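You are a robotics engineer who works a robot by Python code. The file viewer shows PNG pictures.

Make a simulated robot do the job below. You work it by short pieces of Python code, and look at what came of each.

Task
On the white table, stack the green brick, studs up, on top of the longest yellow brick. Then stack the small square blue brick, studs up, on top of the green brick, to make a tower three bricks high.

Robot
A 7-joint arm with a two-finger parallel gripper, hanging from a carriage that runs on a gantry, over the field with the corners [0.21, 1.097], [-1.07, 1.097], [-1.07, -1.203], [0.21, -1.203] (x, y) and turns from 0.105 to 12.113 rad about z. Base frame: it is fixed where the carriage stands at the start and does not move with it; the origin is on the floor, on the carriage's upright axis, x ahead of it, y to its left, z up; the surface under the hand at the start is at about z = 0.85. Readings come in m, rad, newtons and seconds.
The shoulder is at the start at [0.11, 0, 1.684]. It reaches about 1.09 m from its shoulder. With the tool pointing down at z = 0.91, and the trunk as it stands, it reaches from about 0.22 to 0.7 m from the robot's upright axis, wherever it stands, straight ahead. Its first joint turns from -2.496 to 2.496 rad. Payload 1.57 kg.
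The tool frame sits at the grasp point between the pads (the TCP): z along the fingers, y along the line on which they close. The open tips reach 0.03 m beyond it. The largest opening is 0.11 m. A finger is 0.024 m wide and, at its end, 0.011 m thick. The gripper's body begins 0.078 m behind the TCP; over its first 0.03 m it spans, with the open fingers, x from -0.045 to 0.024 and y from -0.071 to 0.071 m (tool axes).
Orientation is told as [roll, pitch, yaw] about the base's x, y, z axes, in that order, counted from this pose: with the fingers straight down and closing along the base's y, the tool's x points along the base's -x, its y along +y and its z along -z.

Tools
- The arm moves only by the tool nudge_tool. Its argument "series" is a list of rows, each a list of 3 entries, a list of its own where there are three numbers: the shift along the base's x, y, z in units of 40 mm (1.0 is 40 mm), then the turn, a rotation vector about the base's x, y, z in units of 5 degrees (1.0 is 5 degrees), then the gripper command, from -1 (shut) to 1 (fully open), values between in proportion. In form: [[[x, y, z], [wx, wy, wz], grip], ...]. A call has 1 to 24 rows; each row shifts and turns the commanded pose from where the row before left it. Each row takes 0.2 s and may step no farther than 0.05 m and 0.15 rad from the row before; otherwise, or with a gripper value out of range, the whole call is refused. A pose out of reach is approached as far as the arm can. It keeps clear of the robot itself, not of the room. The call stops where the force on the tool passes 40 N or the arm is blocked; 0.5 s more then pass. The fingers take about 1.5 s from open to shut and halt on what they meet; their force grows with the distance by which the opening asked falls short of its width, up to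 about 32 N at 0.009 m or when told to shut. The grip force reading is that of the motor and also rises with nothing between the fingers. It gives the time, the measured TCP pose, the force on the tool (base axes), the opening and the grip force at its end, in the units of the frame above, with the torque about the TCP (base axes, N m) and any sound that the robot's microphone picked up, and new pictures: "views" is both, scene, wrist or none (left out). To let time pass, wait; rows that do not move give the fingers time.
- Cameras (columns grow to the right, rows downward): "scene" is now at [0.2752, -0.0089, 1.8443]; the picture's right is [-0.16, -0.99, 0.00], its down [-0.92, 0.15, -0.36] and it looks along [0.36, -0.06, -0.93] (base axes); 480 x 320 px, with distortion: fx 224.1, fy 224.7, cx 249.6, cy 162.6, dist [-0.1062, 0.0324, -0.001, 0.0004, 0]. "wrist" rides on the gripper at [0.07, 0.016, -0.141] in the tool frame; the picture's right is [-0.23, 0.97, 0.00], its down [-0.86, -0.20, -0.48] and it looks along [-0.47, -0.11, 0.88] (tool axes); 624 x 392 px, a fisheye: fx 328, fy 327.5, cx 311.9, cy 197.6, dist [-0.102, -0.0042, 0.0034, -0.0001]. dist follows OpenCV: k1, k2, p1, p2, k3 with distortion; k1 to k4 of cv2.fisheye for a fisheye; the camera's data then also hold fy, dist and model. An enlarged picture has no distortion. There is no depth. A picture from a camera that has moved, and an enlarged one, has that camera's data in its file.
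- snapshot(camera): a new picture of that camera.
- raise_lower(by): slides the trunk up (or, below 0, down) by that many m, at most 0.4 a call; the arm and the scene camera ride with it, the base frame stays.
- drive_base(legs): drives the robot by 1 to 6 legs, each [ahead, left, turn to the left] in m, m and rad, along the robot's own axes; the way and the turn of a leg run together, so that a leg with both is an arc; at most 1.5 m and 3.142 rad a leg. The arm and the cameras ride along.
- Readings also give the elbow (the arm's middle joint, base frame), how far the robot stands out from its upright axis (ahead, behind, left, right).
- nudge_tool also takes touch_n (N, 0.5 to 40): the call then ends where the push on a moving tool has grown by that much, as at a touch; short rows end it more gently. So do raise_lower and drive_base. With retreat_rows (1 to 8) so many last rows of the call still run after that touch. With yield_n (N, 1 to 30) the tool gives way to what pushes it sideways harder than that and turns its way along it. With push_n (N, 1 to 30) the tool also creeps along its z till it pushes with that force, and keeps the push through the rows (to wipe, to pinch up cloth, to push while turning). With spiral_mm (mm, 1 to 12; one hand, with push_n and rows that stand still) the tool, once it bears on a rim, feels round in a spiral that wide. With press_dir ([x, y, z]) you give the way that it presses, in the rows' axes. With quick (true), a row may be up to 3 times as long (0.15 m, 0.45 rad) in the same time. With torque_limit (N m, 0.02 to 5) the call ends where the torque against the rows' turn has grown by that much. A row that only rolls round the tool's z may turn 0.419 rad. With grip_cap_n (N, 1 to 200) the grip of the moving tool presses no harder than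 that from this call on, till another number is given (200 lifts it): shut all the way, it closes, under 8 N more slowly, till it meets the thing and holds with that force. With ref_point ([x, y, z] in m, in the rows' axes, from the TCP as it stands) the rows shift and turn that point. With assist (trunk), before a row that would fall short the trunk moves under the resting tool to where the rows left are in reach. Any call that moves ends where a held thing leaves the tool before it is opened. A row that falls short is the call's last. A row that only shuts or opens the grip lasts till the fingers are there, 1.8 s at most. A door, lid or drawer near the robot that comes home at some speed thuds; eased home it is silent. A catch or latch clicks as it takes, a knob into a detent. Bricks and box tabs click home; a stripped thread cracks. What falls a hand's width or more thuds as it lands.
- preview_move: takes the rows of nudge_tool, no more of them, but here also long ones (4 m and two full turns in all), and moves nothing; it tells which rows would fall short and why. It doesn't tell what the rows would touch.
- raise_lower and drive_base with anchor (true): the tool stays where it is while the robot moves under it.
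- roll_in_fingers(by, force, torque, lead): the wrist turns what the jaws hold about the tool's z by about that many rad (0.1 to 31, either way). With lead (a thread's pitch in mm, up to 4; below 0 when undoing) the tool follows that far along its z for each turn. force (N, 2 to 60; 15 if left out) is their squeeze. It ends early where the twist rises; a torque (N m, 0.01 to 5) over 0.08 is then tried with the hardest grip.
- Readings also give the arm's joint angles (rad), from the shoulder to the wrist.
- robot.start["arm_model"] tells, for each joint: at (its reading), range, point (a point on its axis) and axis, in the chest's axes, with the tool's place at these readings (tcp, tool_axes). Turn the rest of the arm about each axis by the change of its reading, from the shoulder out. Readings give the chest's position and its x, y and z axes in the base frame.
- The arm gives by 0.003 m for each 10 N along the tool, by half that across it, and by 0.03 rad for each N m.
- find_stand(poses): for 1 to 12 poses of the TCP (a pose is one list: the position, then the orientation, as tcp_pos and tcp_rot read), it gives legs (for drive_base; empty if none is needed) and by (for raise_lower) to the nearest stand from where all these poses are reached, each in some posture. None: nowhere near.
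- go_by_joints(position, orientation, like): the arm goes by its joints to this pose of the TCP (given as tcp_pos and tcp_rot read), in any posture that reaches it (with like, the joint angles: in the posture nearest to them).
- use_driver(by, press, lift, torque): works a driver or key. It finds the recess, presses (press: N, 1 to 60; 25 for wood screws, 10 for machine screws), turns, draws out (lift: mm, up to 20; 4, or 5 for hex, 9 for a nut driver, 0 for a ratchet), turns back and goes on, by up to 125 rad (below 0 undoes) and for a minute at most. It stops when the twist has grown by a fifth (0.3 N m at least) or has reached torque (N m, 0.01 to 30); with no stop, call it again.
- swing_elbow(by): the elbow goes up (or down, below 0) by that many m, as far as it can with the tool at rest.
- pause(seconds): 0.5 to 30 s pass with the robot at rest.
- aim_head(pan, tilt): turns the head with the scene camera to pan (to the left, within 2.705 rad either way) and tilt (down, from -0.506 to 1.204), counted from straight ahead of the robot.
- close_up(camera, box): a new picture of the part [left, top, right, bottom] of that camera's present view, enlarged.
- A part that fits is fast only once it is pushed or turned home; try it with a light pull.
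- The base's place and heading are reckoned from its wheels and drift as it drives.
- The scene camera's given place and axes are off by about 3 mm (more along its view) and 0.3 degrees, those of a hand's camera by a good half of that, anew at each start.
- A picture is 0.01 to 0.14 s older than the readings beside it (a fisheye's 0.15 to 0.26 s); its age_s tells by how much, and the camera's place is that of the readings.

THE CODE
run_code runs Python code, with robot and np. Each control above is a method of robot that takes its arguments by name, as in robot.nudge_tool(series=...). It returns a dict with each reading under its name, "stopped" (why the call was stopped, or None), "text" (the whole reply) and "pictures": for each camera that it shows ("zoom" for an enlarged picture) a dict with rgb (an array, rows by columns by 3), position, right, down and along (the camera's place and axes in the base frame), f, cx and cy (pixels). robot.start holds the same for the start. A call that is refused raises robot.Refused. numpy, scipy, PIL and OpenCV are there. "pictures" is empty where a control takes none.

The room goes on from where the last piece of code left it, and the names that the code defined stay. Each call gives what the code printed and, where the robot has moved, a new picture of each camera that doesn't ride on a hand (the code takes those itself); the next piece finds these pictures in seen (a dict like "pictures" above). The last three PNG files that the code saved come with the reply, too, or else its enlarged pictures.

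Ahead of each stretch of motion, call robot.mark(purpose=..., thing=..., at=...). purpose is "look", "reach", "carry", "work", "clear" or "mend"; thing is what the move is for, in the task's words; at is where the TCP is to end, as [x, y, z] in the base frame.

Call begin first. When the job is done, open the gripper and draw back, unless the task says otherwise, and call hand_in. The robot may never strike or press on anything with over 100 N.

Request:
begin()

```text
The code runs in /workdir/runs/start0.
clock: 0.0
tcp_pos: [0.3644, -0.5459, 1.0742]
tcp_rot: [0.0, 0.0, 0.0]
force: [-0.2, 1.0, -0.2]
ft_torque: [-0.01, -0.02, 0.03]
grip_width: 0.11
grip_force: 0.0
joint angles: [-1.276, -0.318, 0.496, -0.129, -0.51, 0.565, 2.1]
elbow: [0.2556, -0.3555, 1.3756]
trunk travel left (down, up): [-0.537, 0.058]
robot x, y, heading: [-0.0016, 0.002, 0.003]
stands out: [0.428, 0.14, 0.1, 0.617]
chest position: [0.0001, -0.0004, 1.5995]
chest axes: [[1.0, 0.0, 0.0], [0.0, 1.0, 0.0], [0.0, 0.0, 1.0]]
head pan, tilt: [-0.159, 1.201]
at 0 s; pictures: scene
```

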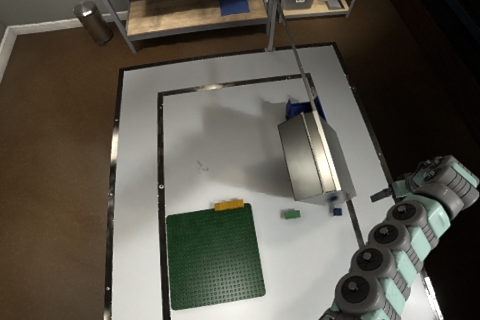

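```python
from PIL import Image
import cv2
print(robot.start.keys())
print(robot.start['arm_model'])
p=robot.start['pictures']['scene']
print({k:v for k,v in p.items() if k!='rgb'})
Image.fromarray(p['rgb']).resize((1440,960),Image.LANCZOS).save('s.png')
r=robot.close_up(camera='scene',box=[190,180,270,233])
z1=r['pictures']['zoom'];print(r['text'])
Image.fromarray(z1['rgb']).save('z1.png')
r=robot.close_up(camera='scene',box=[272,180,352,233])
z2=r['pictures']['zoom']
Image.fromarray(z2['rgb']).save('z2.png')
print({k:v for k,v in z2.items() if k!='rgb'}, z2['rgb'].shape)
```

```text
dict_keys(['stopped', 'text', 'clock', 'tcp_pos', 'tcp_rot', 'force', 'ft_torque', 'grip_width', 'grip_force', 'joint angles', 'elbow', 'trunk travel left (down, up)', 'robot x, y, heading', 'stands out', 'chest position', 'chest axes', 'head pan, tilt', 'pictures', 'arm_model'])
{'at': [-1.27653, -0.31782, 0.49532, -0.12881, -0.50999, 0.56566, 2.10015], 'range': [[-2.46091, 2.46091], [-0.41888, 0.64577], [-0.62832, 0.62832], [-0.29671, 0.64577], [-2.86234, 2.86234], [-0.68068, 0.68068], [-3.00197, 3.00197]], 'point': [[0.11, 0.0, 0.085], [0.0929, -0.0565, -0.1143], [0.0936, -0.1611, -0.1852], [0.255, -0.3582, -0.2252], [0.2877, -0.4139, -0.217], [0.3646, -0.5456, -0.2923], [0.3646, -0.5455, -0.3523]], 'axis': [[0.0, 0.0, -1.0], [2.8711, -0.8699, 0.0], [-0.3357, -1.1081, 1.6308], [2.8898, 1.9745, 1.9366], [0.501, -0.8563, 0.1255], [2.5894, 1.5149, -0.0003], [-0.0002, 0.0002, -1.0]], 'slides': [False, False, False, False, False, False, False], 'tcp': [0.3646, -0.5455, -0.5253], 'tool_axes': [[-1.0, 0.0, 0.0002], [0.0, 1.0, 0.0002], [-0.0002, 0.0002, -1.0]]}
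{'position': array([ 0.2752, -0.0089,  1.8443]), 'right': array([-0.1578, -0.9875,  0.    ]), 'down': array([-0.9204,  0.1471, -0.3624]), 'along': array([ 0.3578, -0.0572, -0.932 ]), 'f': 224.1, 'cx': 249.6, 'cy': 162.6, 'fy': 224.7, 'dist': array([-0.1062,  0.0324, -0.001 ,  0.0004,  0.    ]), 'model': 'radial', 'age_s': 0.016}
5.90 times; it has an f, cx and cy of its own
{'position': array([ 0.2752, -0.0089,  1.8443]), 'right': array([-0.1578, -0.9875,  0.    ]), 'down': array([-0.9204,  0.1471, -0.3624]), 'along': array([ 0.3578, -0.0572, -0.932 ]), 'f': 1291.8, 'cx': -129.6, 'cy': -99.5, 'age_s': 0.016} (320, 480, 3)
at 0 s; pictures: s.png, z1.png, z2.png
```

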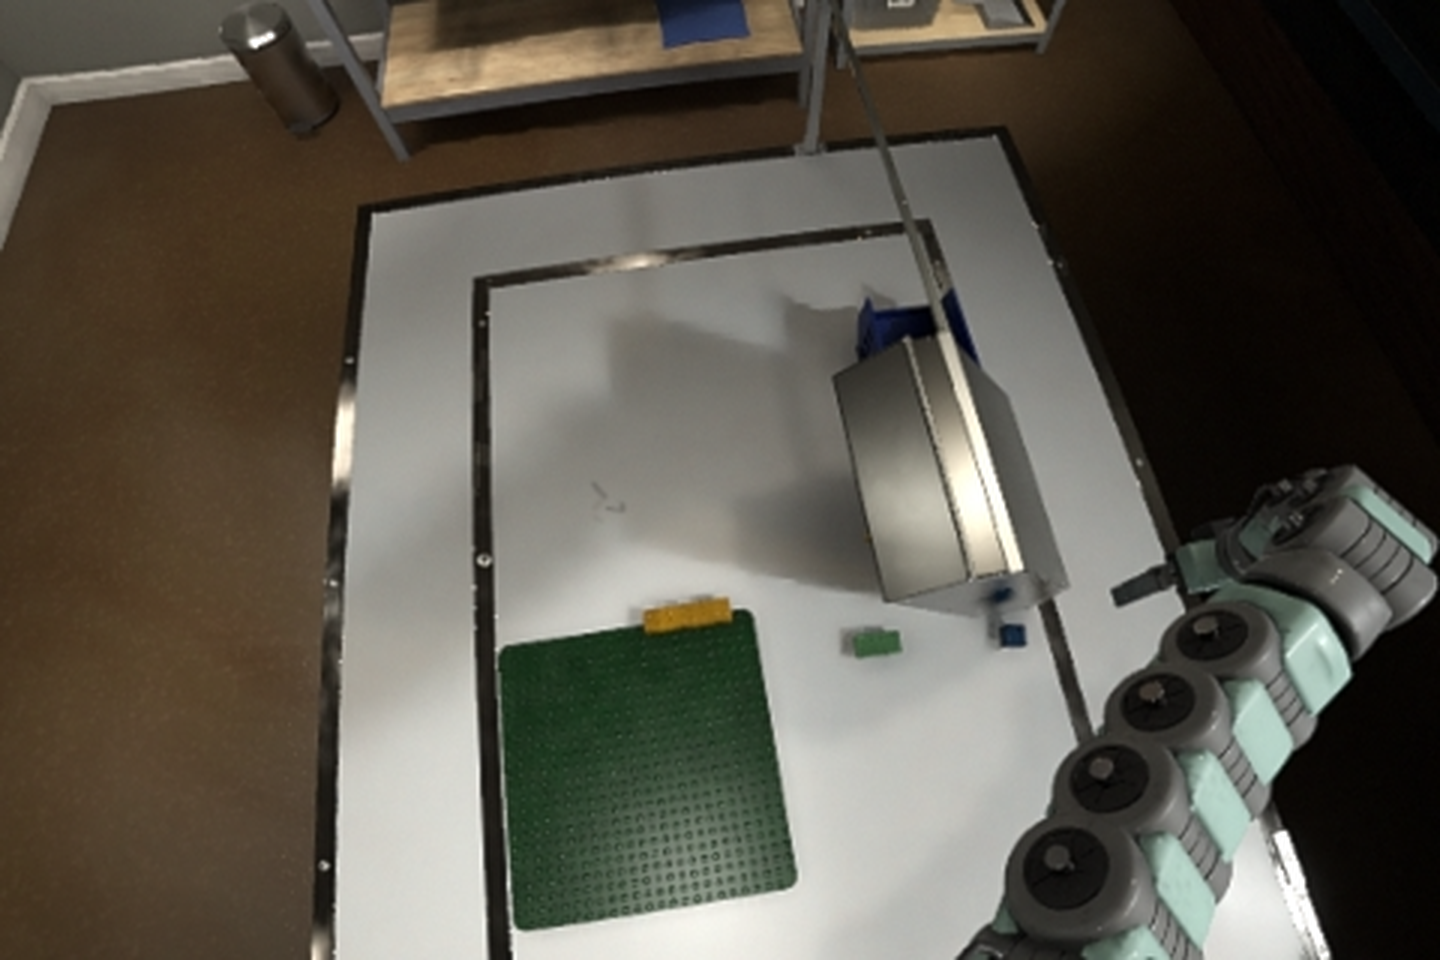

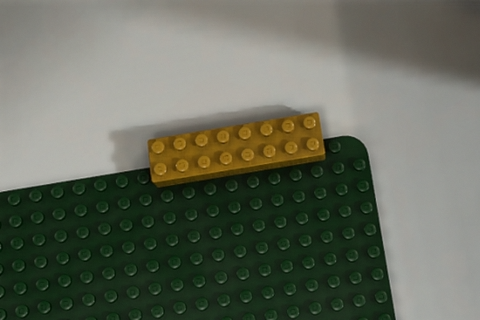

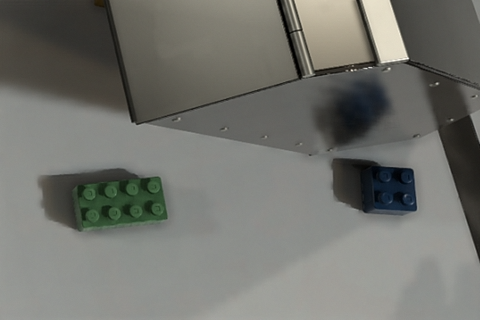

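```python
def zoom(box,name,cam='scene',up=2):
    r=robot.close_up(camera=cam,box=box)
    z=r['pictures']['zoom']
    im=Image.fromarray(z['rgb']); im.resize((im.width*up,im.height*up),Image.LANCZOS).save(name)
    return z
za=zoom([250,80,400,220],'a.png')
zb=zoom([250,150,330,203],'b.png')
zc=zoom([220,0,370,130],'c.png')
```

```text
at 0 s; pictures: a.png, b.png, c.png
```

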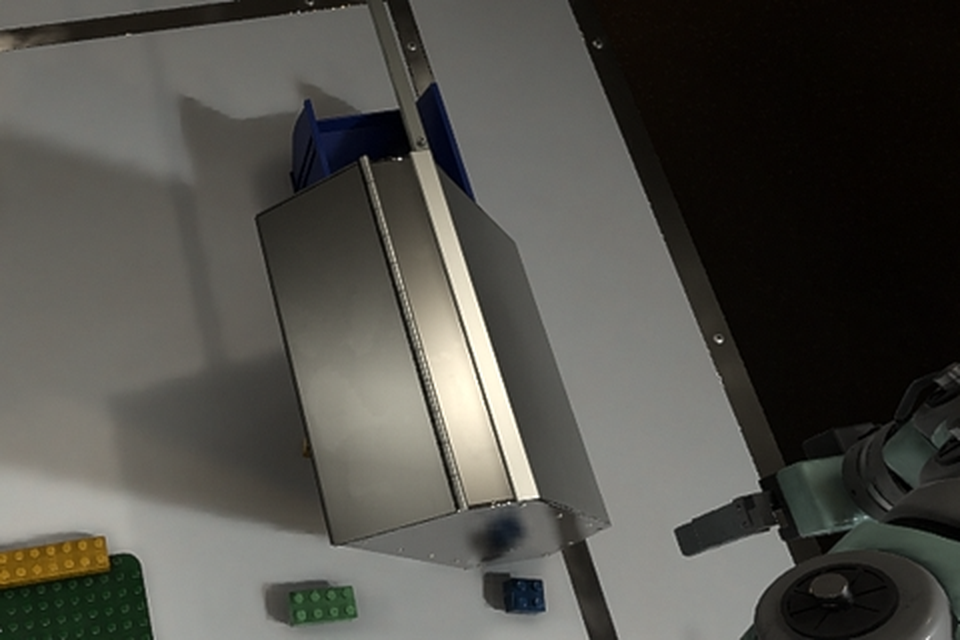

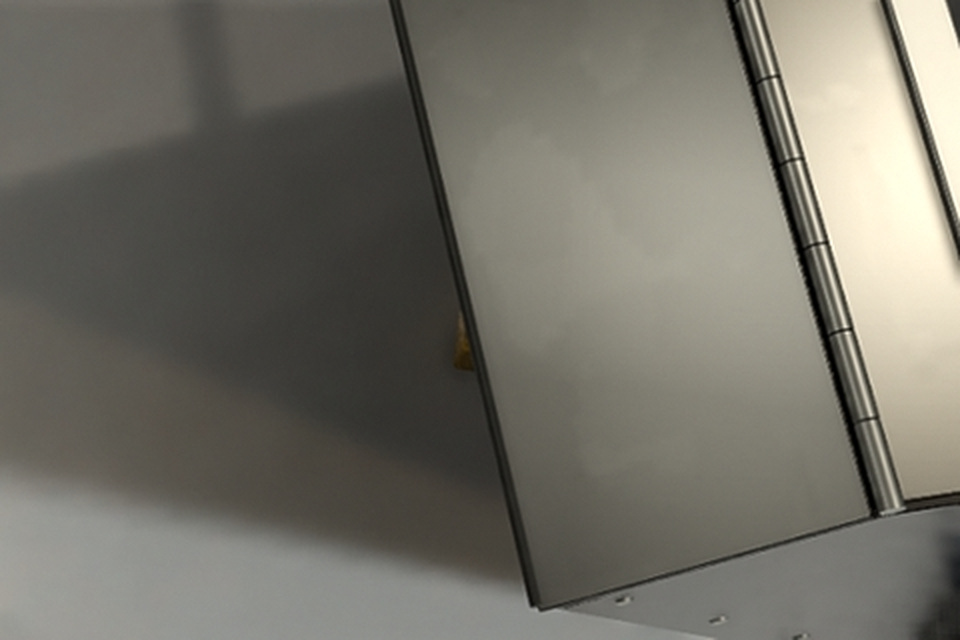

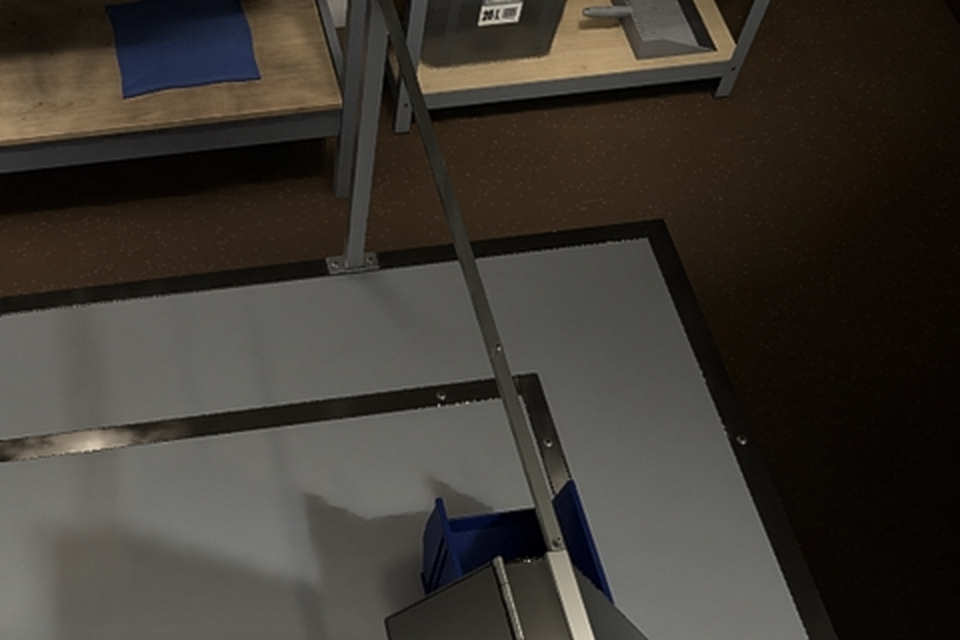

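```python
r=robot.snapshot(camera='wrist');w0=r['pictures']['wrist']
print({k:v for k,v in w0.items() if k!='rgb'})
Image.fromarray(w0['rgb']).resize((1248,784),Image.LANCZOS).save('w.png')
```

```text
{'position': array([ 0.2946, -0.5287,  1.2142]), 'right': array([0.2277, 0.9737, 0.0022]), 'down': array([ 0.855 , -0.2011,  0.478 ]), 'along': array([ 0.4659, -0.107 , -0.8784]), 'f': 328.0, 'cx': 311.9, 'cy': 197.6, 'fy': 327.5, 'dist': array([-1.02e-01, -4.20e-03,  3.40e-03, -1.00e-04]), 'model': 'fisheye', 'age_s': 0.249}
at 0 s; pictures: w.png
```

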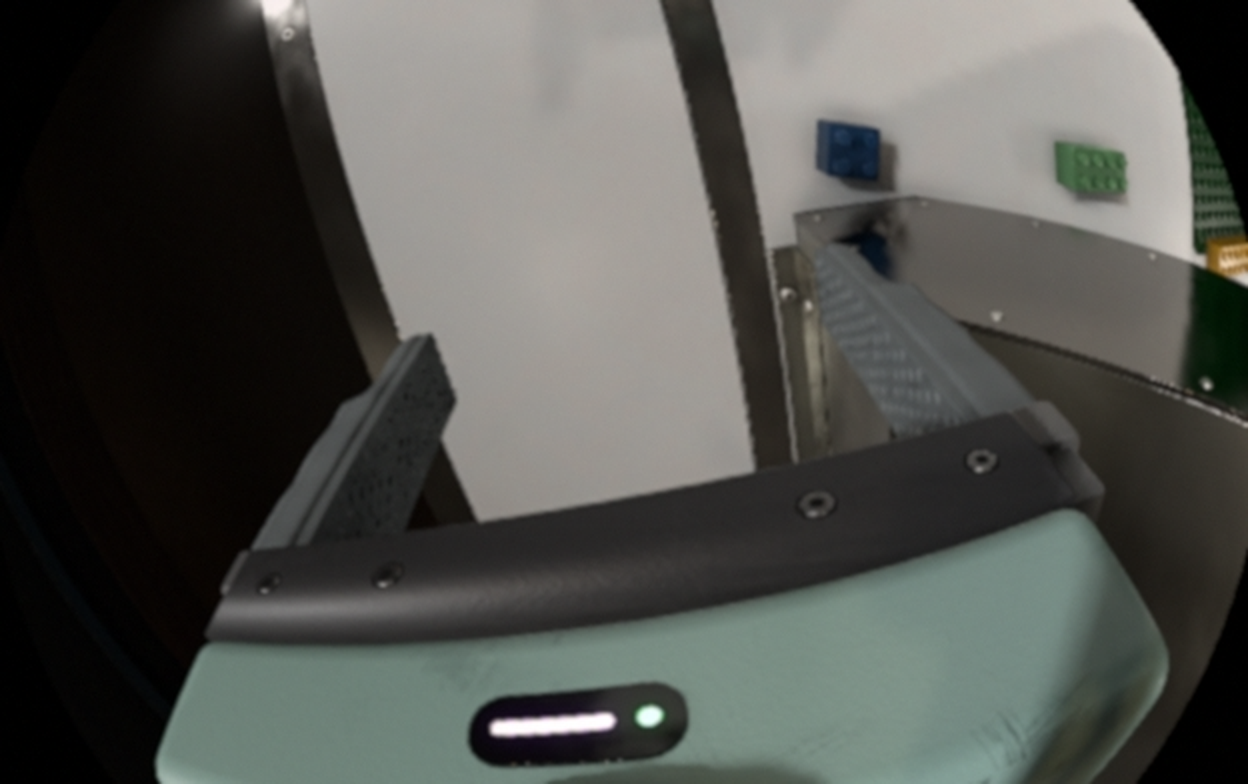

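```python
def ray(p,u,v):
    fy=p.get('fy',p['f'])
    if 'dist' in p and p.get('model')=='fisheye':
        K=np.array([[p['f'],0,p['cx']],[0,fy,p['cy']],[0,0,1.]])
        x,y=cv2.fisheye.undistortPoints(np.array([[[u,v]]],float),K,np.array(p['dist'],float))[0,0]
    elif 'dist' in p:
        K=np.array([[p['f'],0,p['cx']],[0,fy,p['cy']],[0,0,1.]])
        x,y=cv2.undistortPointsIter(np.array([[[u,v]]],float),K,np.array(p['dist'],float),None,None,(3,100,1e-9))[0,0]
    else:
        x=(u-p['cx'])/p['f'];y=(v-p['cy'])/fy
    d=x*np.array(p['right'])+y*np.array(p['down'])+np.array(p['along'])
    return np.array(p['position']),d/np.linalg.norm(d)
def onz(p,u,v,z):
    o,d=ray(p,u,v);return o+d*(z-o[2])/d[2]
def tri(*rs):
    A=np.zeros((3,3));b=np.zeros(3)
    for o,d in rs:
        M=np.eye(3)-np.outer(d,d);A+=M;b+=M@o
    x=np.linalg.solve(A,b)
    return x,[float(np.linalg.norm(np.cross(x-o,d))) for o,d in rs]
def proj(p,X):
    X=np.atleast_2d(X)-np.array(p['position'])
    c=np.stack([X@p['right'],X@p['down'],X@p['along']],1)
    fy=p.get('fy',p['f'])
    x=c[:,0]/c[:,2];y=c[:,1]/c[:,2]
    if p.get('model')=='fisheye':
        r=np.hypot(c[:,0],c[:,1]);t=np.arctan2(r,c[:,2]);k=p['dist']
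        td=t*(1+k[0]*t**2+k[1]*t**4+k[2]*t**6+k[3]*t**8)
        x=c[:,0]/r*td;y=c[:,1]/r*td
    elif 'dist' in p:
        k1,k2,p1,p2,k3=p['dist'];r2=x*x+y*y;s=1+k1*r2+k2*r2**2+k3*r2**3
        x,y=x*s+2*p1*x*y+p2*(r2+2*x*x),y*s+p1*(r2+2*y*y)+2*p2*x*y
    return np.stack([p['cx']+p['f']*x,p['cy']+fy*y],1)
np.set_printoptions(precision=4,suppress=True)
wz1=zoom([380,40,490,130],'a.png',cam='wrist')
wz2=zoom([500,50,624,150],'b.png',cam='wrist')
z3=zoom([300,170,380,223],'c.png')
for z in (wz1,wz2,z3): print({k:v for k,v in z.items() if k!='rgb'},z['rgb'].shape)
```

```text
{'position': array([ 0.2946, -0.5287,  1.2142]), 'right': array([0.2277, 0.9737, 0.0022]), 'down': array([ 0.855 , -0.2011,  0.478 ]), 'along': array([ 0.4659, -0.107 , -0.8784]), 'f': 1211.8, 'cx': -261.7, 'cy': 834.0, 'age_s': 0.249} (624, 624, 3)
{'position': array([ 0.2946, -0.5287,  1.2142]), 'right': array([0.2277, 0.9737, 0.0022]), 'down': array([ 0.855 , -0.2011,  0.478 ]), 'along': array([ 0.4659, -0.107 , -0.8784]), 'f': 316.7, 'cx': -55.2, 'cy': 678.9, 'age_s': 0.249} (624, 624, 3)
{'position': array([ 0.2752, -0.0089,  1.8443]), 'right': array([-0.1578, -0.9875,  0.    ]), 'down': array([-0.9204,  0.1471, -0.3624]), 'along': array([ 0.3578, -0.0572, -0.932 ]), 'f': 1261.2, 'cx': -285.2, 'cy': -38.1, 'age_s': 0.016} (320, 480, 3)
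at 0 s; pictures: a.png, b.png, c.png
```

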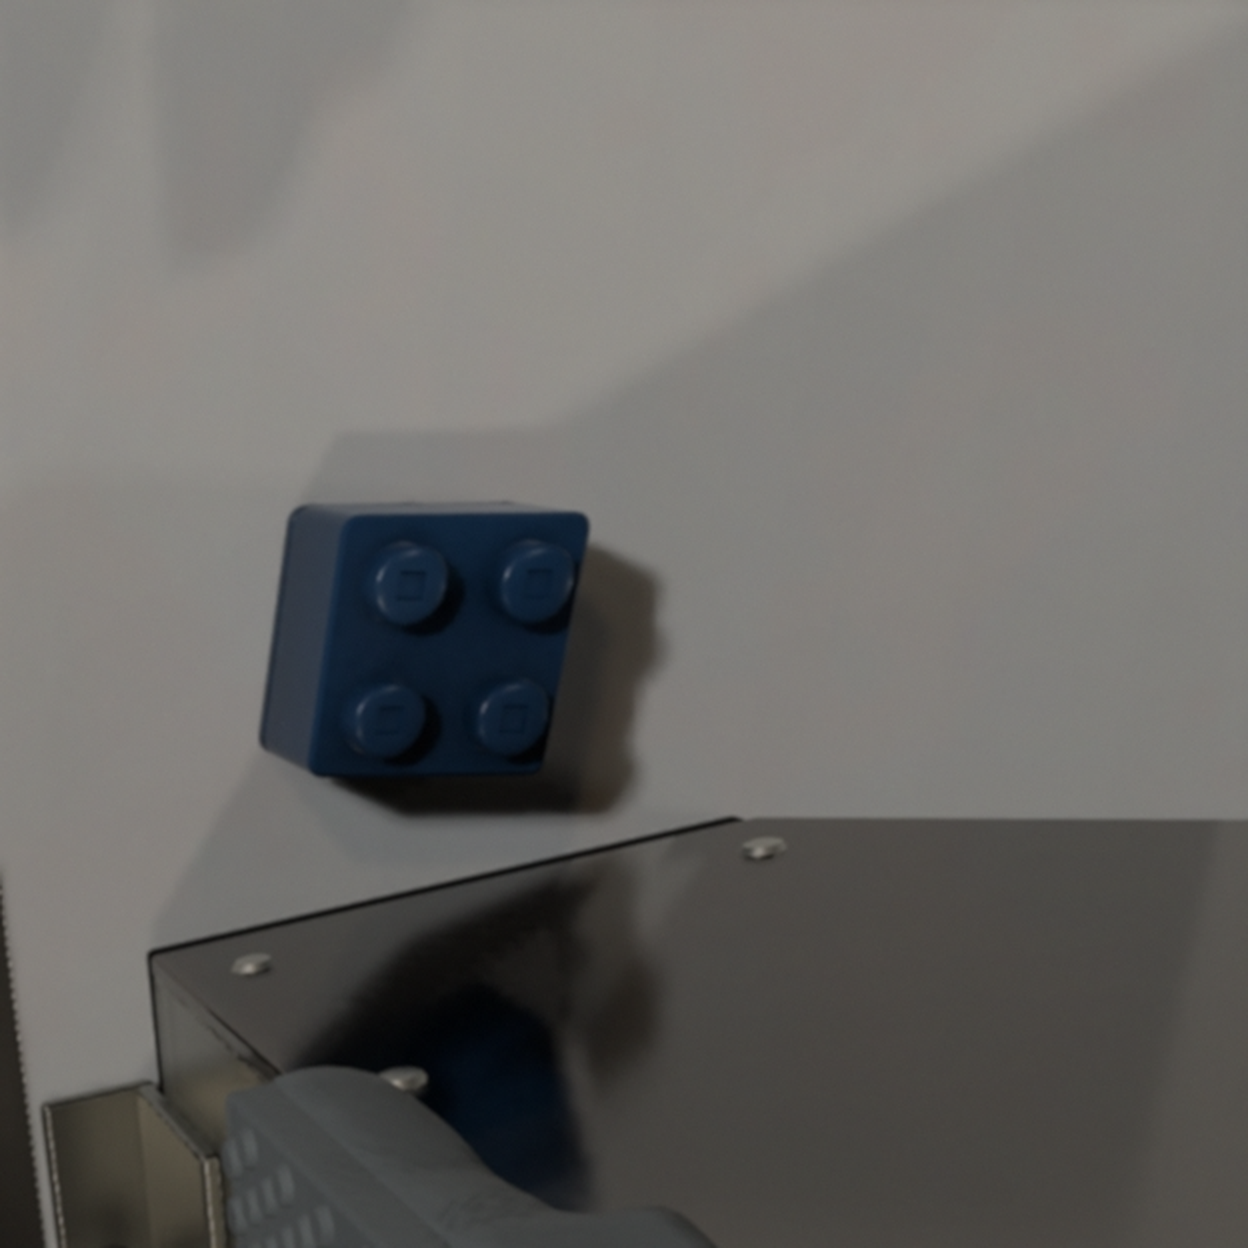

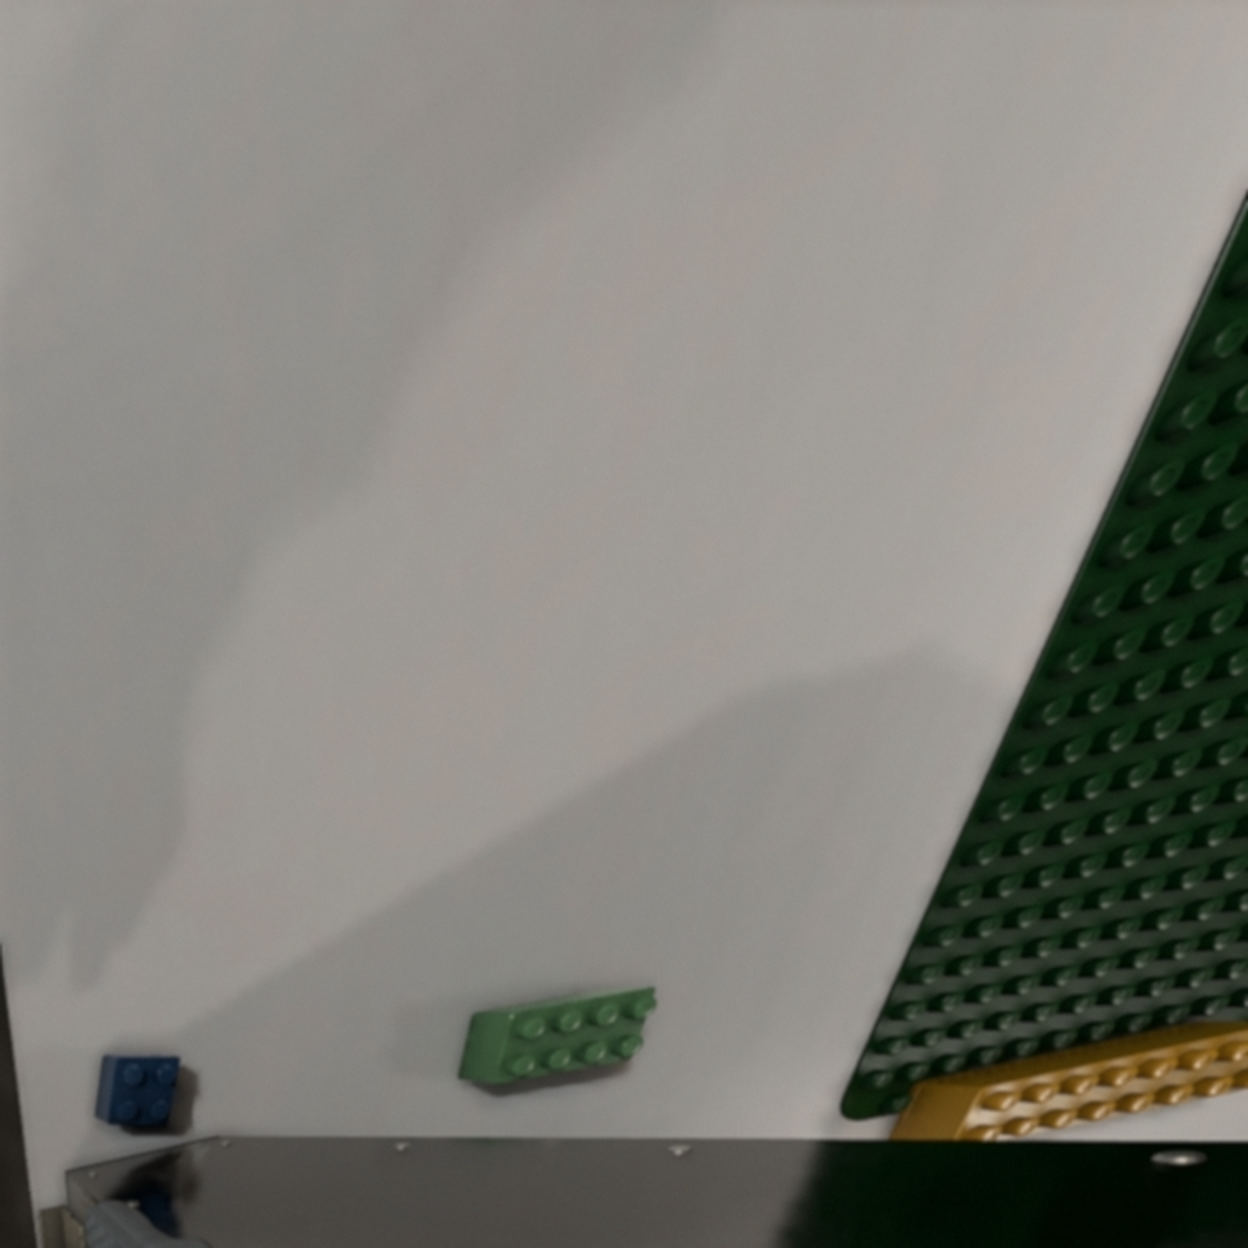

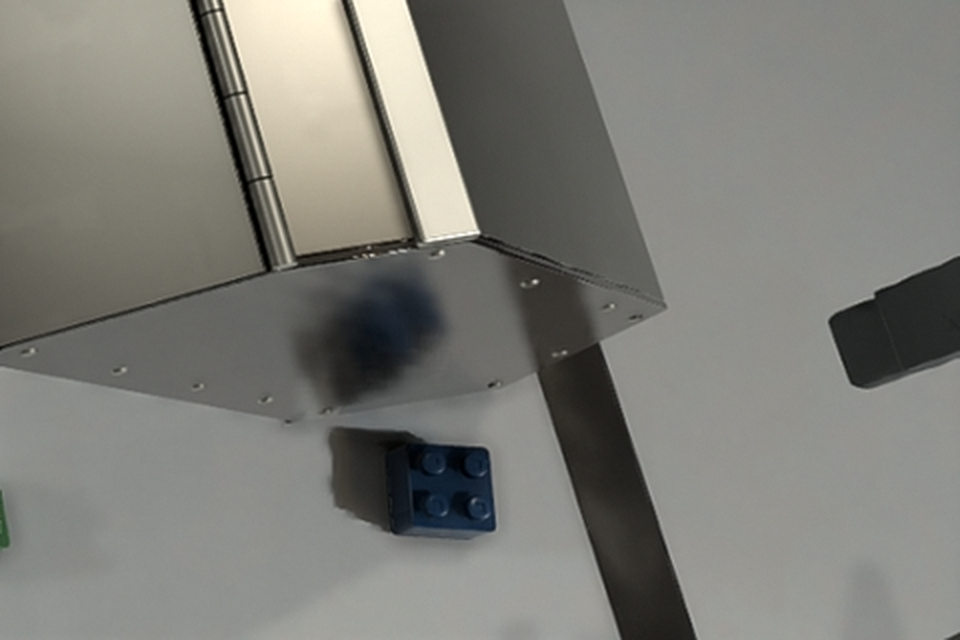

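```python
def R2(p,u,v,up=2): return ray(p,(u+.5)/up-.5,(v+.5)/up-.5)
for a,b in [((410,585),(479,505)),((537,583),(436,503)),((390,720),(477,462)),((514,717),(433,460))]:
    print(tri(R2(wz1,*a),R2(z3,*b)))
print('green')
for a,b in [((532,1026),(158,208)),((643,1004),(92,215)),((522,1063),(153,185)),((631,1045),(89,192))]:
    print(tri(R2(wz2,*a),R2(z2,*b,up=1)))
print('box')
for a in [(150,955),(740,818),(252,965),(763,848),(403,1079)]:
  for b in [(290,421),(330,411),(495,385),(560,353),(636,317),(666,306),(266,399),(510,388)]:
    x,e=tri(R2(wz1,*a),R2(z3,*b))
    if e[0]<0.004: print(a,b,x,e)
for a in [(402,1146),(680,1150),(1178,1158)]:
  for b in [(266,399),(198,386),(120,370),(28,352)]:
    x,e=tri(R2(wz2,*a),R2(z3,*b))
    if e[0]<0.004: print(a,b,x,e)
```

```text
(array([ 0.3491, -0.4199,  0.8818]), [0.002258594940090672, 0.0022585949400907306])
(array([ 0.3524, -0.4042,  0.8816]), [0.0021787496768560267, 0.002178749676855916])
(array([ 0.3645, -0.4235,  0.8827]), [0.00229077701320668, 0.0022907770132066015])
(array([ 0.3679, -0.4077,  0.8819]), [0.0022816479939034534, 0.0022816479939034803])
green
(array([ 0.3706, -0.2375,  0.8811]), [0.0026055877551128676, 0.0026055877551128584])
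(array([ 0.3731, -0.1888,  0.8802]), [0.002932855371596484, 0.002932855371596458])
(array([ 0.3871, -0.2378,  0.8805]), [0.003000106055056278, 0.0030001060550564375])
(array([ 0.3898, -0.19  ,  0.8813]), [0.0025952656439273453, 0.00259526564392754])
box
(150, 955) (495, 385) [ 0.3946 -0.4509  0.8561] [0.0024682096474331005, 0.00246820964743314]
(150, 955) (266, 399) [ 0.4296 -0.4166  0.7045] [0.0037654728251365955, 0.0037654728251365266]
(150, 955) (510, 388) [ 0.3919 -0.4526  0.8645] [0.002068382131082672, 0.0020683821310826726]
(740, 818) (290, 421) [ 0.3941 -0.3677  0.8564] [0.0020242723585245236, 0.00202427235852467]
(252, 965) (495, 385) [ 0.3928 -0.4418  0.8769] [0.0017407425848808135, 0.0017407425848810921]
(252, 965) (510, 388) [ 0.3902 -0.4437  0.8846] [0.0013658923266712884, 0.0013658923266713018]
(763, 848) (290, 421) [ 0.3955 -0.3664  0.8612] [4.9120761761497404e-05, 4.912076176143602e-05]
(763, 848) (330, 411) [ 0.3924 -0.3752  0.8799] [0.002108848362786236, 0.002108848362786241]
(403, 1079) (560, 353) [ 0.3927 -0.4415  0.9371] [0.0018824736330214729, 0.0018824736330215219]
(402, 1146) (266, 399) [ 0.3928 -0.331   0.9398] [0.0020171670698247066, 0.0020171670698245353]
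(402, 1146) (198, 386) [ 0.4025 -0.3151  0.9176] [0.003863427306480249, 0.0038634273064802284]
(680, 1150) (266, 399) [ 0.3845 -0.3041  1.0165] [0.0001890205294117827, 0.00018902052941174532]
(680, 1150) (198, 386) [ 0.3927 -0.2876  1.002 ] [0.0017308884370538175, 0.0017308884370535642]
(680, 1150) (120, 370) [ 0.4027 -0.2679  0.9848] [0.0037566847215950304, 0.003756684721594907]
(1178, 1158) (266, 399) [ 0.3774 -0.2809  1.0829] [0.0014703788983752046, 0.0014703788983751382]
(1178, 1158) (198, 386) [ 0.3844 -0.2642  1.0742] [0.00017372021204204835, 0.00017372021204220864]
(1178, 1158) (120, 370) [ 0.3928 -0.2445  1.0639] [0.0015222458140629902, 0.0015222458140630808]
(1178, 1158) (28, 352) [ 0.4029 -0.2205  1.0514] [0.00345402390564612, 0.0034540239056460066]
at 0 s; pictures: none, as the robot has not moved
```

```python
from scipy.spatial.transform import Rotation as Rot
def onx(r,x): o,d=r; return o+d*(x-o[0])/d[0]
def onzr(r,z): o,d=r; return o+d*(z-o[2])/d[2]
for a in [(330,545),(465,510),(535,497),(610,525),(470,567)]:
    print(a,onx(R2(za,*a),0.395))
print('hidden yellow',onzr(R2(zb,455,368),0.86),onzr(R2(zb,462,315),0.86))
for a in [(158,146),(161,168),(310,121),(313,144)]: print('yellow',onz(z1,*a,0.883))
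print('blue bin',onzr(R2(za,295,190),0.856),onzr(R2(za,435,85),0.95))
R0=np.diag([-1.,1,-1])
def Rof(rpy): return Rot.from_euler('xyz',rpy).as_matrix()@R0
r=robot.preview_move(series=[[[-0.08/.04,0.03/.04,0],[0,-1,0],1],[[0,0.30/.04,-0.08/.04],[0,-3,0],1],[[0.09/.04,0,-0.11/.04],[0,0,0],1]])
print(r)
```

```text
(330, 545) [ 0.395  -0.1732  1.1355]
(465, 510) [ 0.395  -0.2581  1.1885]
(535, 497) [ 0.395  -0.3053  1.1952]
(610, 525) [ 0.395  -0.447   1.0091]
(470, 567) [ 0.395  -0.3641  0.8799]
hidden yellow [ 0.5369 -0.2309  0.86  ] [ 0.5576 -0.2383  0.86  ]
yellow [0.4757 0.1063 0.883 ]
yellow [0.4595 0.1058 0.883 ]
yellow [ 0.4764 -0.0054  0.883 ]
yellow [ 0.4594 -0.0051  0.883 ]
blue bin [ 0.8593 -0.294   0.856 ] [ 0.9121 -0.4508  0.95  ]
{'stopped': None, 'text': 'would fall short: row 2, 3 (row 2: joint 3, 4 at its end (1 is at the shoulder); short by 0.297 m and 0.262 rad; another posture of the arm reaches the last pose; with assist the robot looks for a place from which the rows are in reach)', 'would fall short': 'row 2, 3 (row 2: joint 3, 4 at its end (1 is at the shoulder); short by 0.297 m and 0.262 rad; another posture of the arm reaches the last pose; with assist the robot looks for a place from which the rows are in reach)', 'pictures': {}}
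at 0 s; pictures: scene
```

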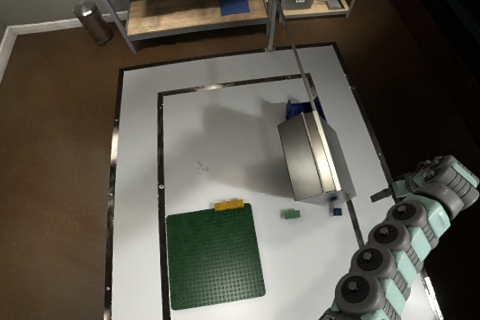

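```python
from scipy.optimize import least_squares
AM=robot.start['arm_model']
q0=np.array(AM['at']);QR=np.array(AM['range']);PT=np.array(AM['point']);AX=np.array(AM['axis'])
TA=np.array(AM['tool_axes']).T
def fk(q,chest=(0,0,1.5995),hd=0):
    R=Rot.from_rotvec([0,0,hd]).as_matrix();t=np.array(chest,float);pts=[]
    for i in range(7):
        pts.append(R@PT[i]+t)
        Ri=Rot.from_rotvec(AX[i]*(q[i]-q0[i])).as_matrix()
        t=t+R@(PT[i]-Ri@PT[i]);R=R@Ri
    return R@np.array(AM['tcp'])+t,R@TA,np.array(pts)
def ik(P,Rm,qs,chest=(0,0,1.5995),hd=0,w=0.002):
    def f(q):
        p,R,_=fk(q,chest,hd)
        return np.r_[p-P,0.3*Rot.from_matrix(R@Rm.T).as_rotvec(),w*(q-qs)*np.linalg.norm(AX,axis=1)]
    s=least_squares(f,np.clip(qs,QR[:,0]+1e-3,QR[:,1]-1e-3),bounds=(QR[:,0],QR[:,1]))
    return s.x,np.linalg.norm(s.fun[:6])
print(fk(np.zeros(7)))
rng=np.random.default_rng(0)
for name,P,rpy in [('green',[0.373,-0.2135,0.892],[0,-0.35,0]),('yellow',[0.46,0.05,0.915],[0,-0.35,0]),('blue',[0.35,-0.414,0.89],[0,-0.35,-0.22]),('via',[0.28,-0.35,1.0],[0,-0.35,0])]:
    print(name)
    n=0
    for k in range(25):
        qs=q0 if k==0 else rng.uniform(QR[:,0],QR[:,1])
        q,e=ik(np.array(P),Rof(rpy),qs)
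        if e<0.002 or k==0:
            print(k,q.round(2),round(e,4),'elbow',fk(q)[2][3].round(3));n+=1
        if n>7:break
```

```text
(array([ 0.0955, -0.0309,  0.6697]), array([[-1.    ,  0.    ,  0.0001],
       [ 0.    ,  1.    ,  0.0001],
       [-0.0001,  0.0001, -1.    ]]), array([[ 0.11  ,  0.    ,  1.6845],
       [ 0.051 , -0.    ,  1.4852],
       [ 0.051 , -0.031 ,  1.3627],
       [ 0.0015, -0.0309,  1.1096],
       [ 0.0015, -0.031 ,  1.0445],
       [ 0.0954, -0.0309,  0.9027],
       [ 0.0954, -0.0309,  0.8427]]))
green
0 [ 0.08  0.09  0.34  0.37 -2.43  0.47  3.  ] 0.0002 elbow [ 0.074 -0.187  1.164]
1 [ 2.06  0.34 -0.6  -0.3   1.35  0.08 -2.33] 0.0003 elbow [ 0.246 -0.182  1.331]
2 [-0.22  0.04  0.44  0.36 -2.32  0.42 -3.  ] 0.0001 elbow [ 0.084 -0.237  1.197]
3 [-0.35  0.01  0.47  0.36 -2.29  0.4  -2.86] 0.0001 elbow [ 0.095 -0.257  1.213]
4 [-1.33 -0.24  0.4   0.44 -2.86  0.34 -1.41] 0.0002 elbow [ 0.248 -0.337  1.296]
5 [ 1.51  0.4  -0.19 -0.25 -2.02  0.07  0.87] 0.0001 elbow [ 0.187 -0.252  1.308]
6 [-0.93 -0.15  0.51  0.4  -2.48  0.32 -2.01] 0.0001 elbow [ 0.18  -0.319  1.277]
7 [-0.22  0.04  0.44  0.36 -2.32  0.42 -3.  ] 0.0 elbow [ 0.084 -0.237  1.197]
yellow
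0 [-2.06 -0.19  0.36  0.26  0.57 -0.24  1.9 ] 0.0001 elbow [ 0.41  -0.145  1.247]
1 [ 1.63 -0.15 -0.4   0.2  -0.82 -0.18 -1.2 ] 0.0 elbow [0.272 0.223 1.234]
4 [ 1.34 -0.06 -0.58  0.33  2.26  0.38  1.93] 0.0 elbow [0.273 0.191 1.276]
8 [ 2.3  -0.29 -0.44  0.44  2.64  0.37  0.51] 0.0001 elbow [0.438 0.121 1.342]
9 [-1.1   0.43  0.34 -0.27  2.86 -0.02 -2.39] 0.0001 elbow [0.385 0.124 1.349]
12 [ 1.52 -0.11 -0.59  0.34  2.25  0.36  1.68] 0.0001 elbow [0.305 0.188 1.298]
13 [ 0.54  0.1  -0.25  0.17 -0.49 -0.25 -0.14] 0.0001 elbow [0.155 0.08  1.142]
14 [-0.94  0.08  0.3   0.42 -2.82  0.57 -2.21] 0.0001 elbow [ 0.236 -0.124  1.152]
blue
0 [-0.92 -0.19  0.52  0.07 -0.82  0.22  2.51] 0.0001 elbow [ 0.164 -0.339  1.3  ]
2 [-0.81  0.07  0.42 -0.11  2.18 -0.22 -1.31] 0.0 elbow [ 0.233 -0.187  1.188]
3 [-0.89 -0.18  0.53  0.07 -0.87  0.23  2.5 ] 0.0001 elbow [ 0.162 -0.335  1.298]
5 [-1.3  -0.28  0.42  0.21 -1.66  0.07 -2.48] 0.0003 elbow [ 0.237 -0.359  1.33 ]
6 [-1.01  0.02  0.55 -0.3  -0.79  0.45  1.49] 0.0 elbow [ 0.278 -0.214  1.243]
7 [-0.43  0.1   0.61 -0.04 -1.5   0.34  2.03] 0.0002 elbow [ 0.182 -0.262  1.269]
8 [-1.34 -0.31  0.29  0.11 -0.07  0.14  2.09] 0.0001 elbow [ 0.197 -0.384  1.323]
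9 [-0.53  0.01  0.6   0.02 -1.34  0.32  2.27] 0.0002 elbow [ 0.158 -0.281  1.268]
via
0 [-0.96 -0.39  0.56  0.26 -0.25  0.07  2.25] 0.0001 elbow [ 0.153 -0.388  1.438]
1 [-2.13 -0.42 -0.11  0.34 -1.1  -0.15  3.  ] 0.0001 elbow [ 0.313 -0.374  1.415]
2 [ 1.15  0.23 -0.    0.19  0.33 -0.43 -1.22] 0.0001 elbow [ 0.139 -0.139  1.162]
5 [ 2.05  0.19 -0.43  0.33  2.76  0.68  1.46] 0.0001 elbow [ 0.227 -0.124  1.218]
7 [ 0.86  0.21  0.13  0.2   0.52 -0.42 -1.1 ] 0.0 elbow [ 0.114 -0.149  1.158]
8 [ 1.71  0.22 -0.23  0.15 -0.02 -0.42 -1.41] 0.0 elbow [ 0.176 -0.127  1.18 ]
10 [ 0.47  0.16  0.51  0.34 -1.99  0.55  2.52] 0.0 elbow [ 0.011 -0.225  1.234]
11 [-0.03 -0.01  0.45  0.24  1.2  -0.3  -0.56] 0.0001 elbow [ 0.005 -0.234  1.207]
at 0 s; pictures: none, as the robot has not moved
```

```python
f1=zoom([355,165,435,218],'a.png')
f2=zoom([360,140,480,220],'b.png')
f3=zoom([110,155,260,290],'c.png',cam='wrist')
for s in (1,-1):
  print(proj(f1,np.array([[0.3644+s*0.012,-0.5459+0.066,1.0742-0.03]]))*2, proj(f3,np.array([[0.3644+s*0.012,-0.5459-0.055,1.0742-0.03]]))*2)
```

```text
[[175.9718 366.0807]] [[1036.7703  455.9211]]
[[201.2968 435.4747]] [[945.6639 236.5727]]
at 0 s; pictures: a.png, b.png, c.png
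```

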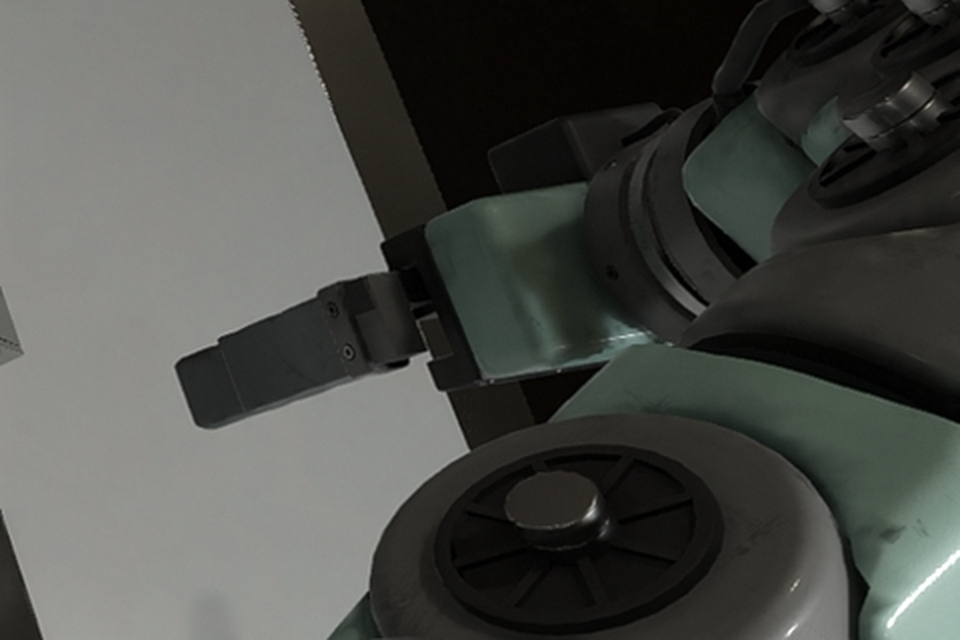

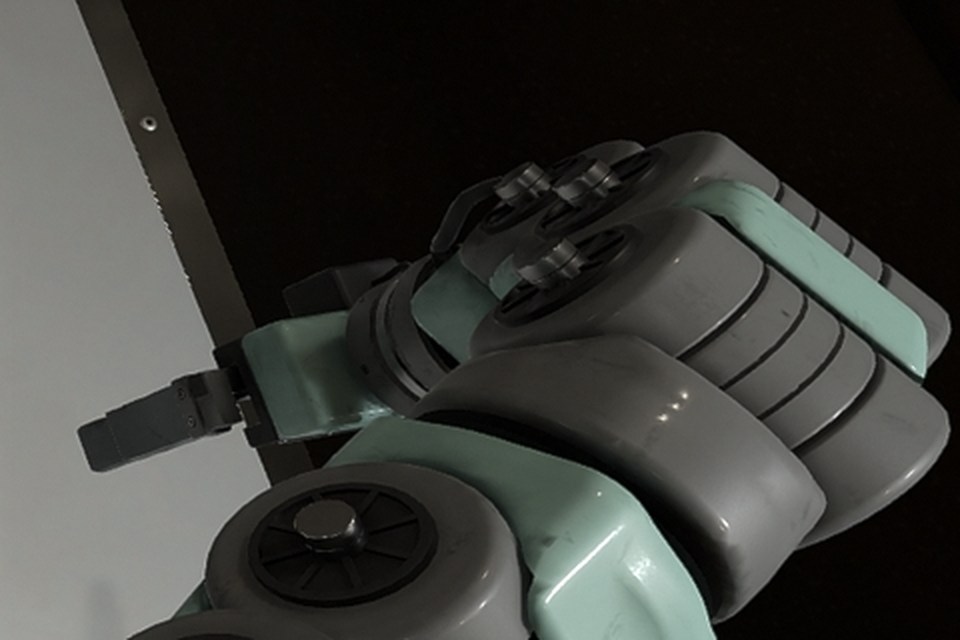

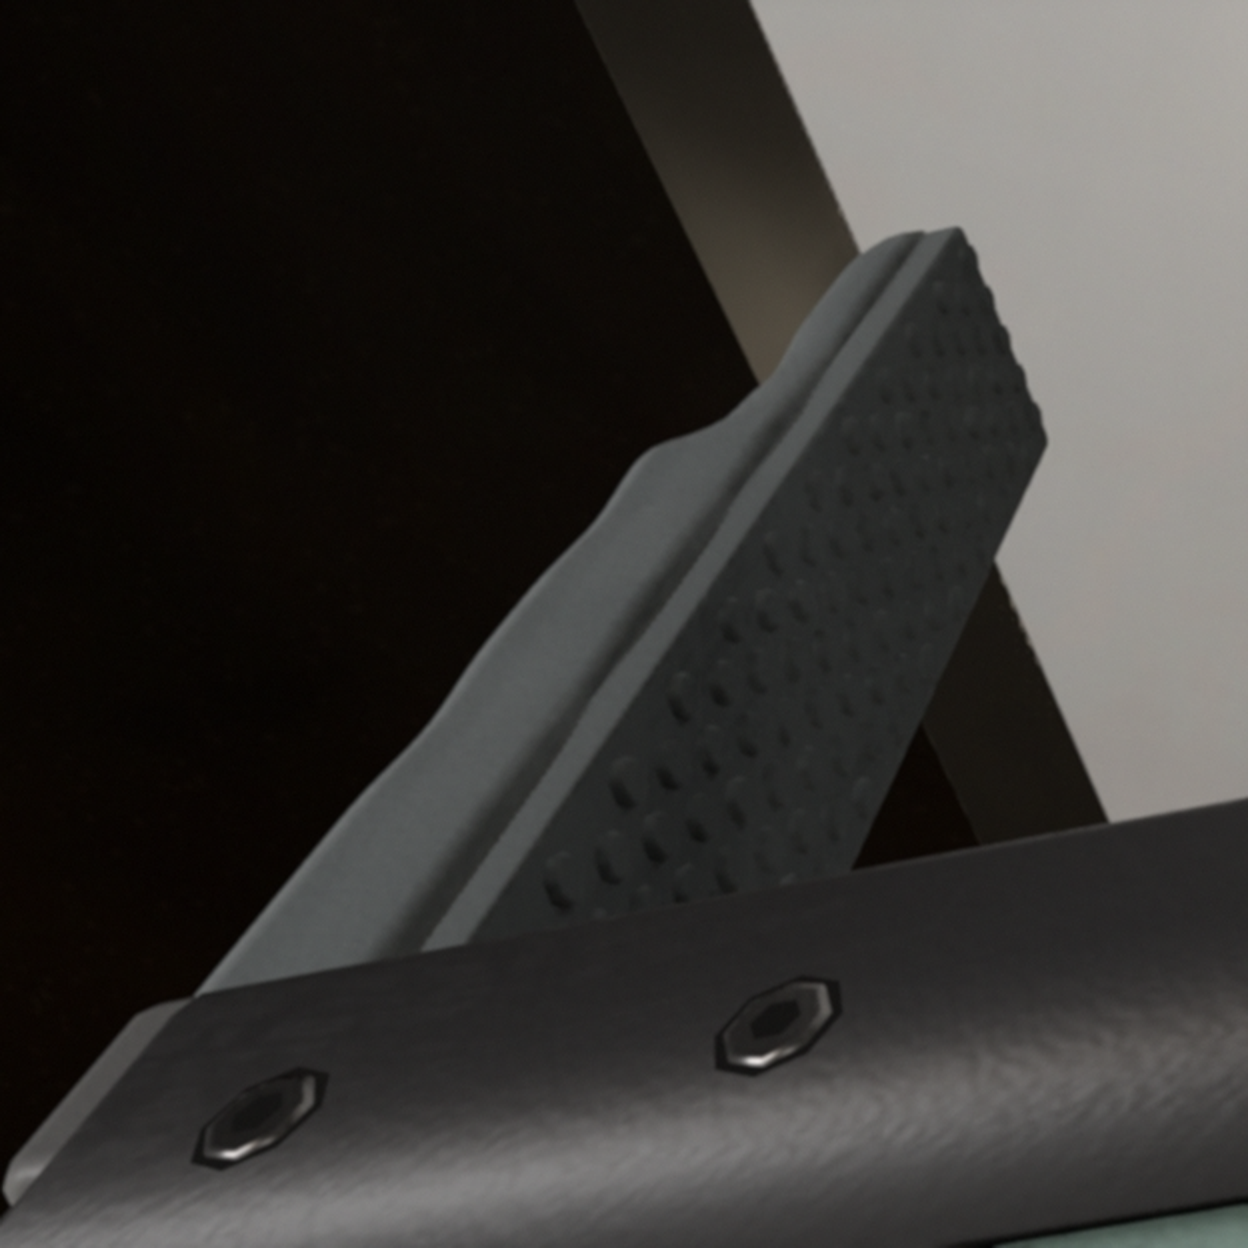

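```python
import time
def rows_between(P0,Ra,wps,g=1):
    rows=[]
    for P,Rb in wps:
        rv=Rot.from_matrix(Rb@Ra.T).as_rotvec()
        rows.append([((np.array(P)-P0)/.04).tolist(),(np.degrees(rv)/5).tolist(),g]);P0=np.array(P,float);Ra=Rb
    return rows
d=np.radians
W=[([0.33,-0.2135,0.98],[0,-d(17),-.05]),([0.373,-0.2135,0.895],[0,-d(17),-.05]),([0.36,-0.2,0.95],[0,-d(17),-.05]),([0.39,-0.05,0.97],[0,-d(17),0]),([0.46,0.05,0.96],[0,-d(17),0]),([0.46,0.05,0.915],[0,-d(17),0]),([0.44,0.05,0.97],[0,-d(17),0]),
([0.32,-0.12,0.98],[0,-d(20),-.1]),([0.32,-0.41,0.97],[0,-d(20),-.22]),([0.35,-0.414,0.895],[0,-d(20),-.22]),([0.32,-0.41,0.97],[0,-d(20),-.22]),([0.34,-0.1,0.99],[0,-d(20),-.1]),([0.46,0.05,0.98],[0,-d(20),0]),([0.46,0.05,0.93],[0,-d(20),0])]
S=np.array(robot.start['tcp_pos'])
t=time.time()
for bx,by,dz in [(-.07,.1,0),(-.07,.2,0),(-.07,.3,0),(-.15,0,0),(-.15,.1,0),(-.15,0,-.1),(-.2,-.1,0),(-.1,0,0),(-.1,.1,-.1),(-.1,.15,-.1),(-.15,-.1,0)]:
    sh=np.array([bx,by,dz])
    r=robot.preview_move(series=rows_between(S,R0,[(np.array(P)-sh,Rof(a)) for P,a in W]))
    print(bx,by,dz,r['text'][:250],round(time.time()-t))
print(robot.find_stand(poses=[list(P)+list(a) for P,a in W[:12]]))
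```

```text
-0.07 0.1 0 would fall short: row 1, 2, 3, 4, 5, 6, 7, 8, 9, 12, 13, 14 (row 1: joint 3, 4 at its end (1 is at the shoulder); short by 0.147 m and 0.175 rad; another posture of the arm reaches the last pose; with assist the robot looks for a place from which the 2
-0.07 0.2 0 would fall short: row 1, 4, 5, 6, 7, 8, 9, 10, 11, 12, 13, 14 (row 1: joint 3, 4 at its end (1 is at the shoulder); short by 0.017 m and 0.035 rad; another posture of the arm reaches the last pose; with assist the robot looks for a place from which t 3
-0.07 0.3 0 would fall short: row 4, 5, 7, 8, 9, 10, 11, 12, 13, 14 (row 4: joint 3, 4 at its end (1 is at the shoulder); short by 0.024 m and 0.0 rad; another posture of the arm reaches the last pose; with assist the robot looks for a place from which the rows  5
-0.15 0 0 would fall short: row 1, 2, 3, 4, 5, 6, 7, 8, 9, 12, 13, 14 (row 1: joint 3, 4 at its end (1 is at the shoulder); short by 0.244 m and 0.209 rad; another posture of the arm reaches the last pose; with assist the robot looks for a place from which the 6
-0.15 0.1 0 would fall short: row 1, 3, 4, 5, 6, 7, 8, 9, 10, 12, 13, 14 (row 1: joint 3, 4 at its end (1 is at the shoulder); short by 0.123 m and 0.14 rad; another posture of the arm reaches the last pose; with assist the robot looks for a place from which the 7
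-0.15 0 -0.1 would fall short: row 1, 2, 3, 4, 5, 6, 7, 8, 9, 10, 11, 12, 13, 14 (row 1: joint 3, 4 at its end (1 is at the shoulder); short by 0.254 m and 0.227 rad; another posture of the arm reaches the last pose; with assist the robot looks for a place from w 9
-0.2 -0.1 0 would fall short: row 1, 2, 3, 4, 5, 6, 7, 8, 9, 11, 12, 13, 14 (row 1: joint 3, 4 at its end (1 is at the shoulder); short by 0.349 m and 0.227 rad; another posture of the arm reaches the last pose; with assist the robot looks for a place from which 10
-0.1 0 0 would fall short: row 1, 2, 3, 4, 5, 6, 7, 8, 9, 11, 12, 13, 14 (row 1: joint 3, 4 at its end (1 is at the shoulder); short by 0.247 m and 0.209 rad; another posture of the arm reaches the last pose; with assist the robot looks for a place from which 11
-0.1 0.1 -0.1 would fall short: row 1, 2, 3, 4, 5, 6, 7, 8, 9, 12, 13, 14 (row 1: joint 3, 4 at its end (1 is at the shoulder); short by 0.156 m and 0.192 rad; another posture of the arm reaches the last pose; with assist the robot looks for a place from which the 12
-0.1 0.15 -0.1 would fall short: row 1, 2, 3, 4, 5, 6, 7, 8, 9, 12, 13, 14 (row 1: joint 3, 4 at its end (1 is at the shoulder); short by 0.108 m and 0.175 rad; another posture of the arm reaches the last pose; with assist the robot looks for a place from which the 13
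-0.15 -0.1 0 would fall short: row 1, 2, 3, 4, 5, 6, 7, 8, 9, 10, 11, 12, 13, 14 (row 1: joint 3, 4 at its end (1 is at the shoulder); short by 0.348 m and 0.227 rad; another posture of the arm reaches the last pose; with assist the robot looks for a place from w 14
{'stopped': None, 'text': 'legs: [[-0.075, 0.0, 0.0]]\nby: 0.0', 'legs': [[-0.075, 0.0, 0.0]], 'by': 0.0, 'pictures': {}}
at 0 s; pictures: scene
```

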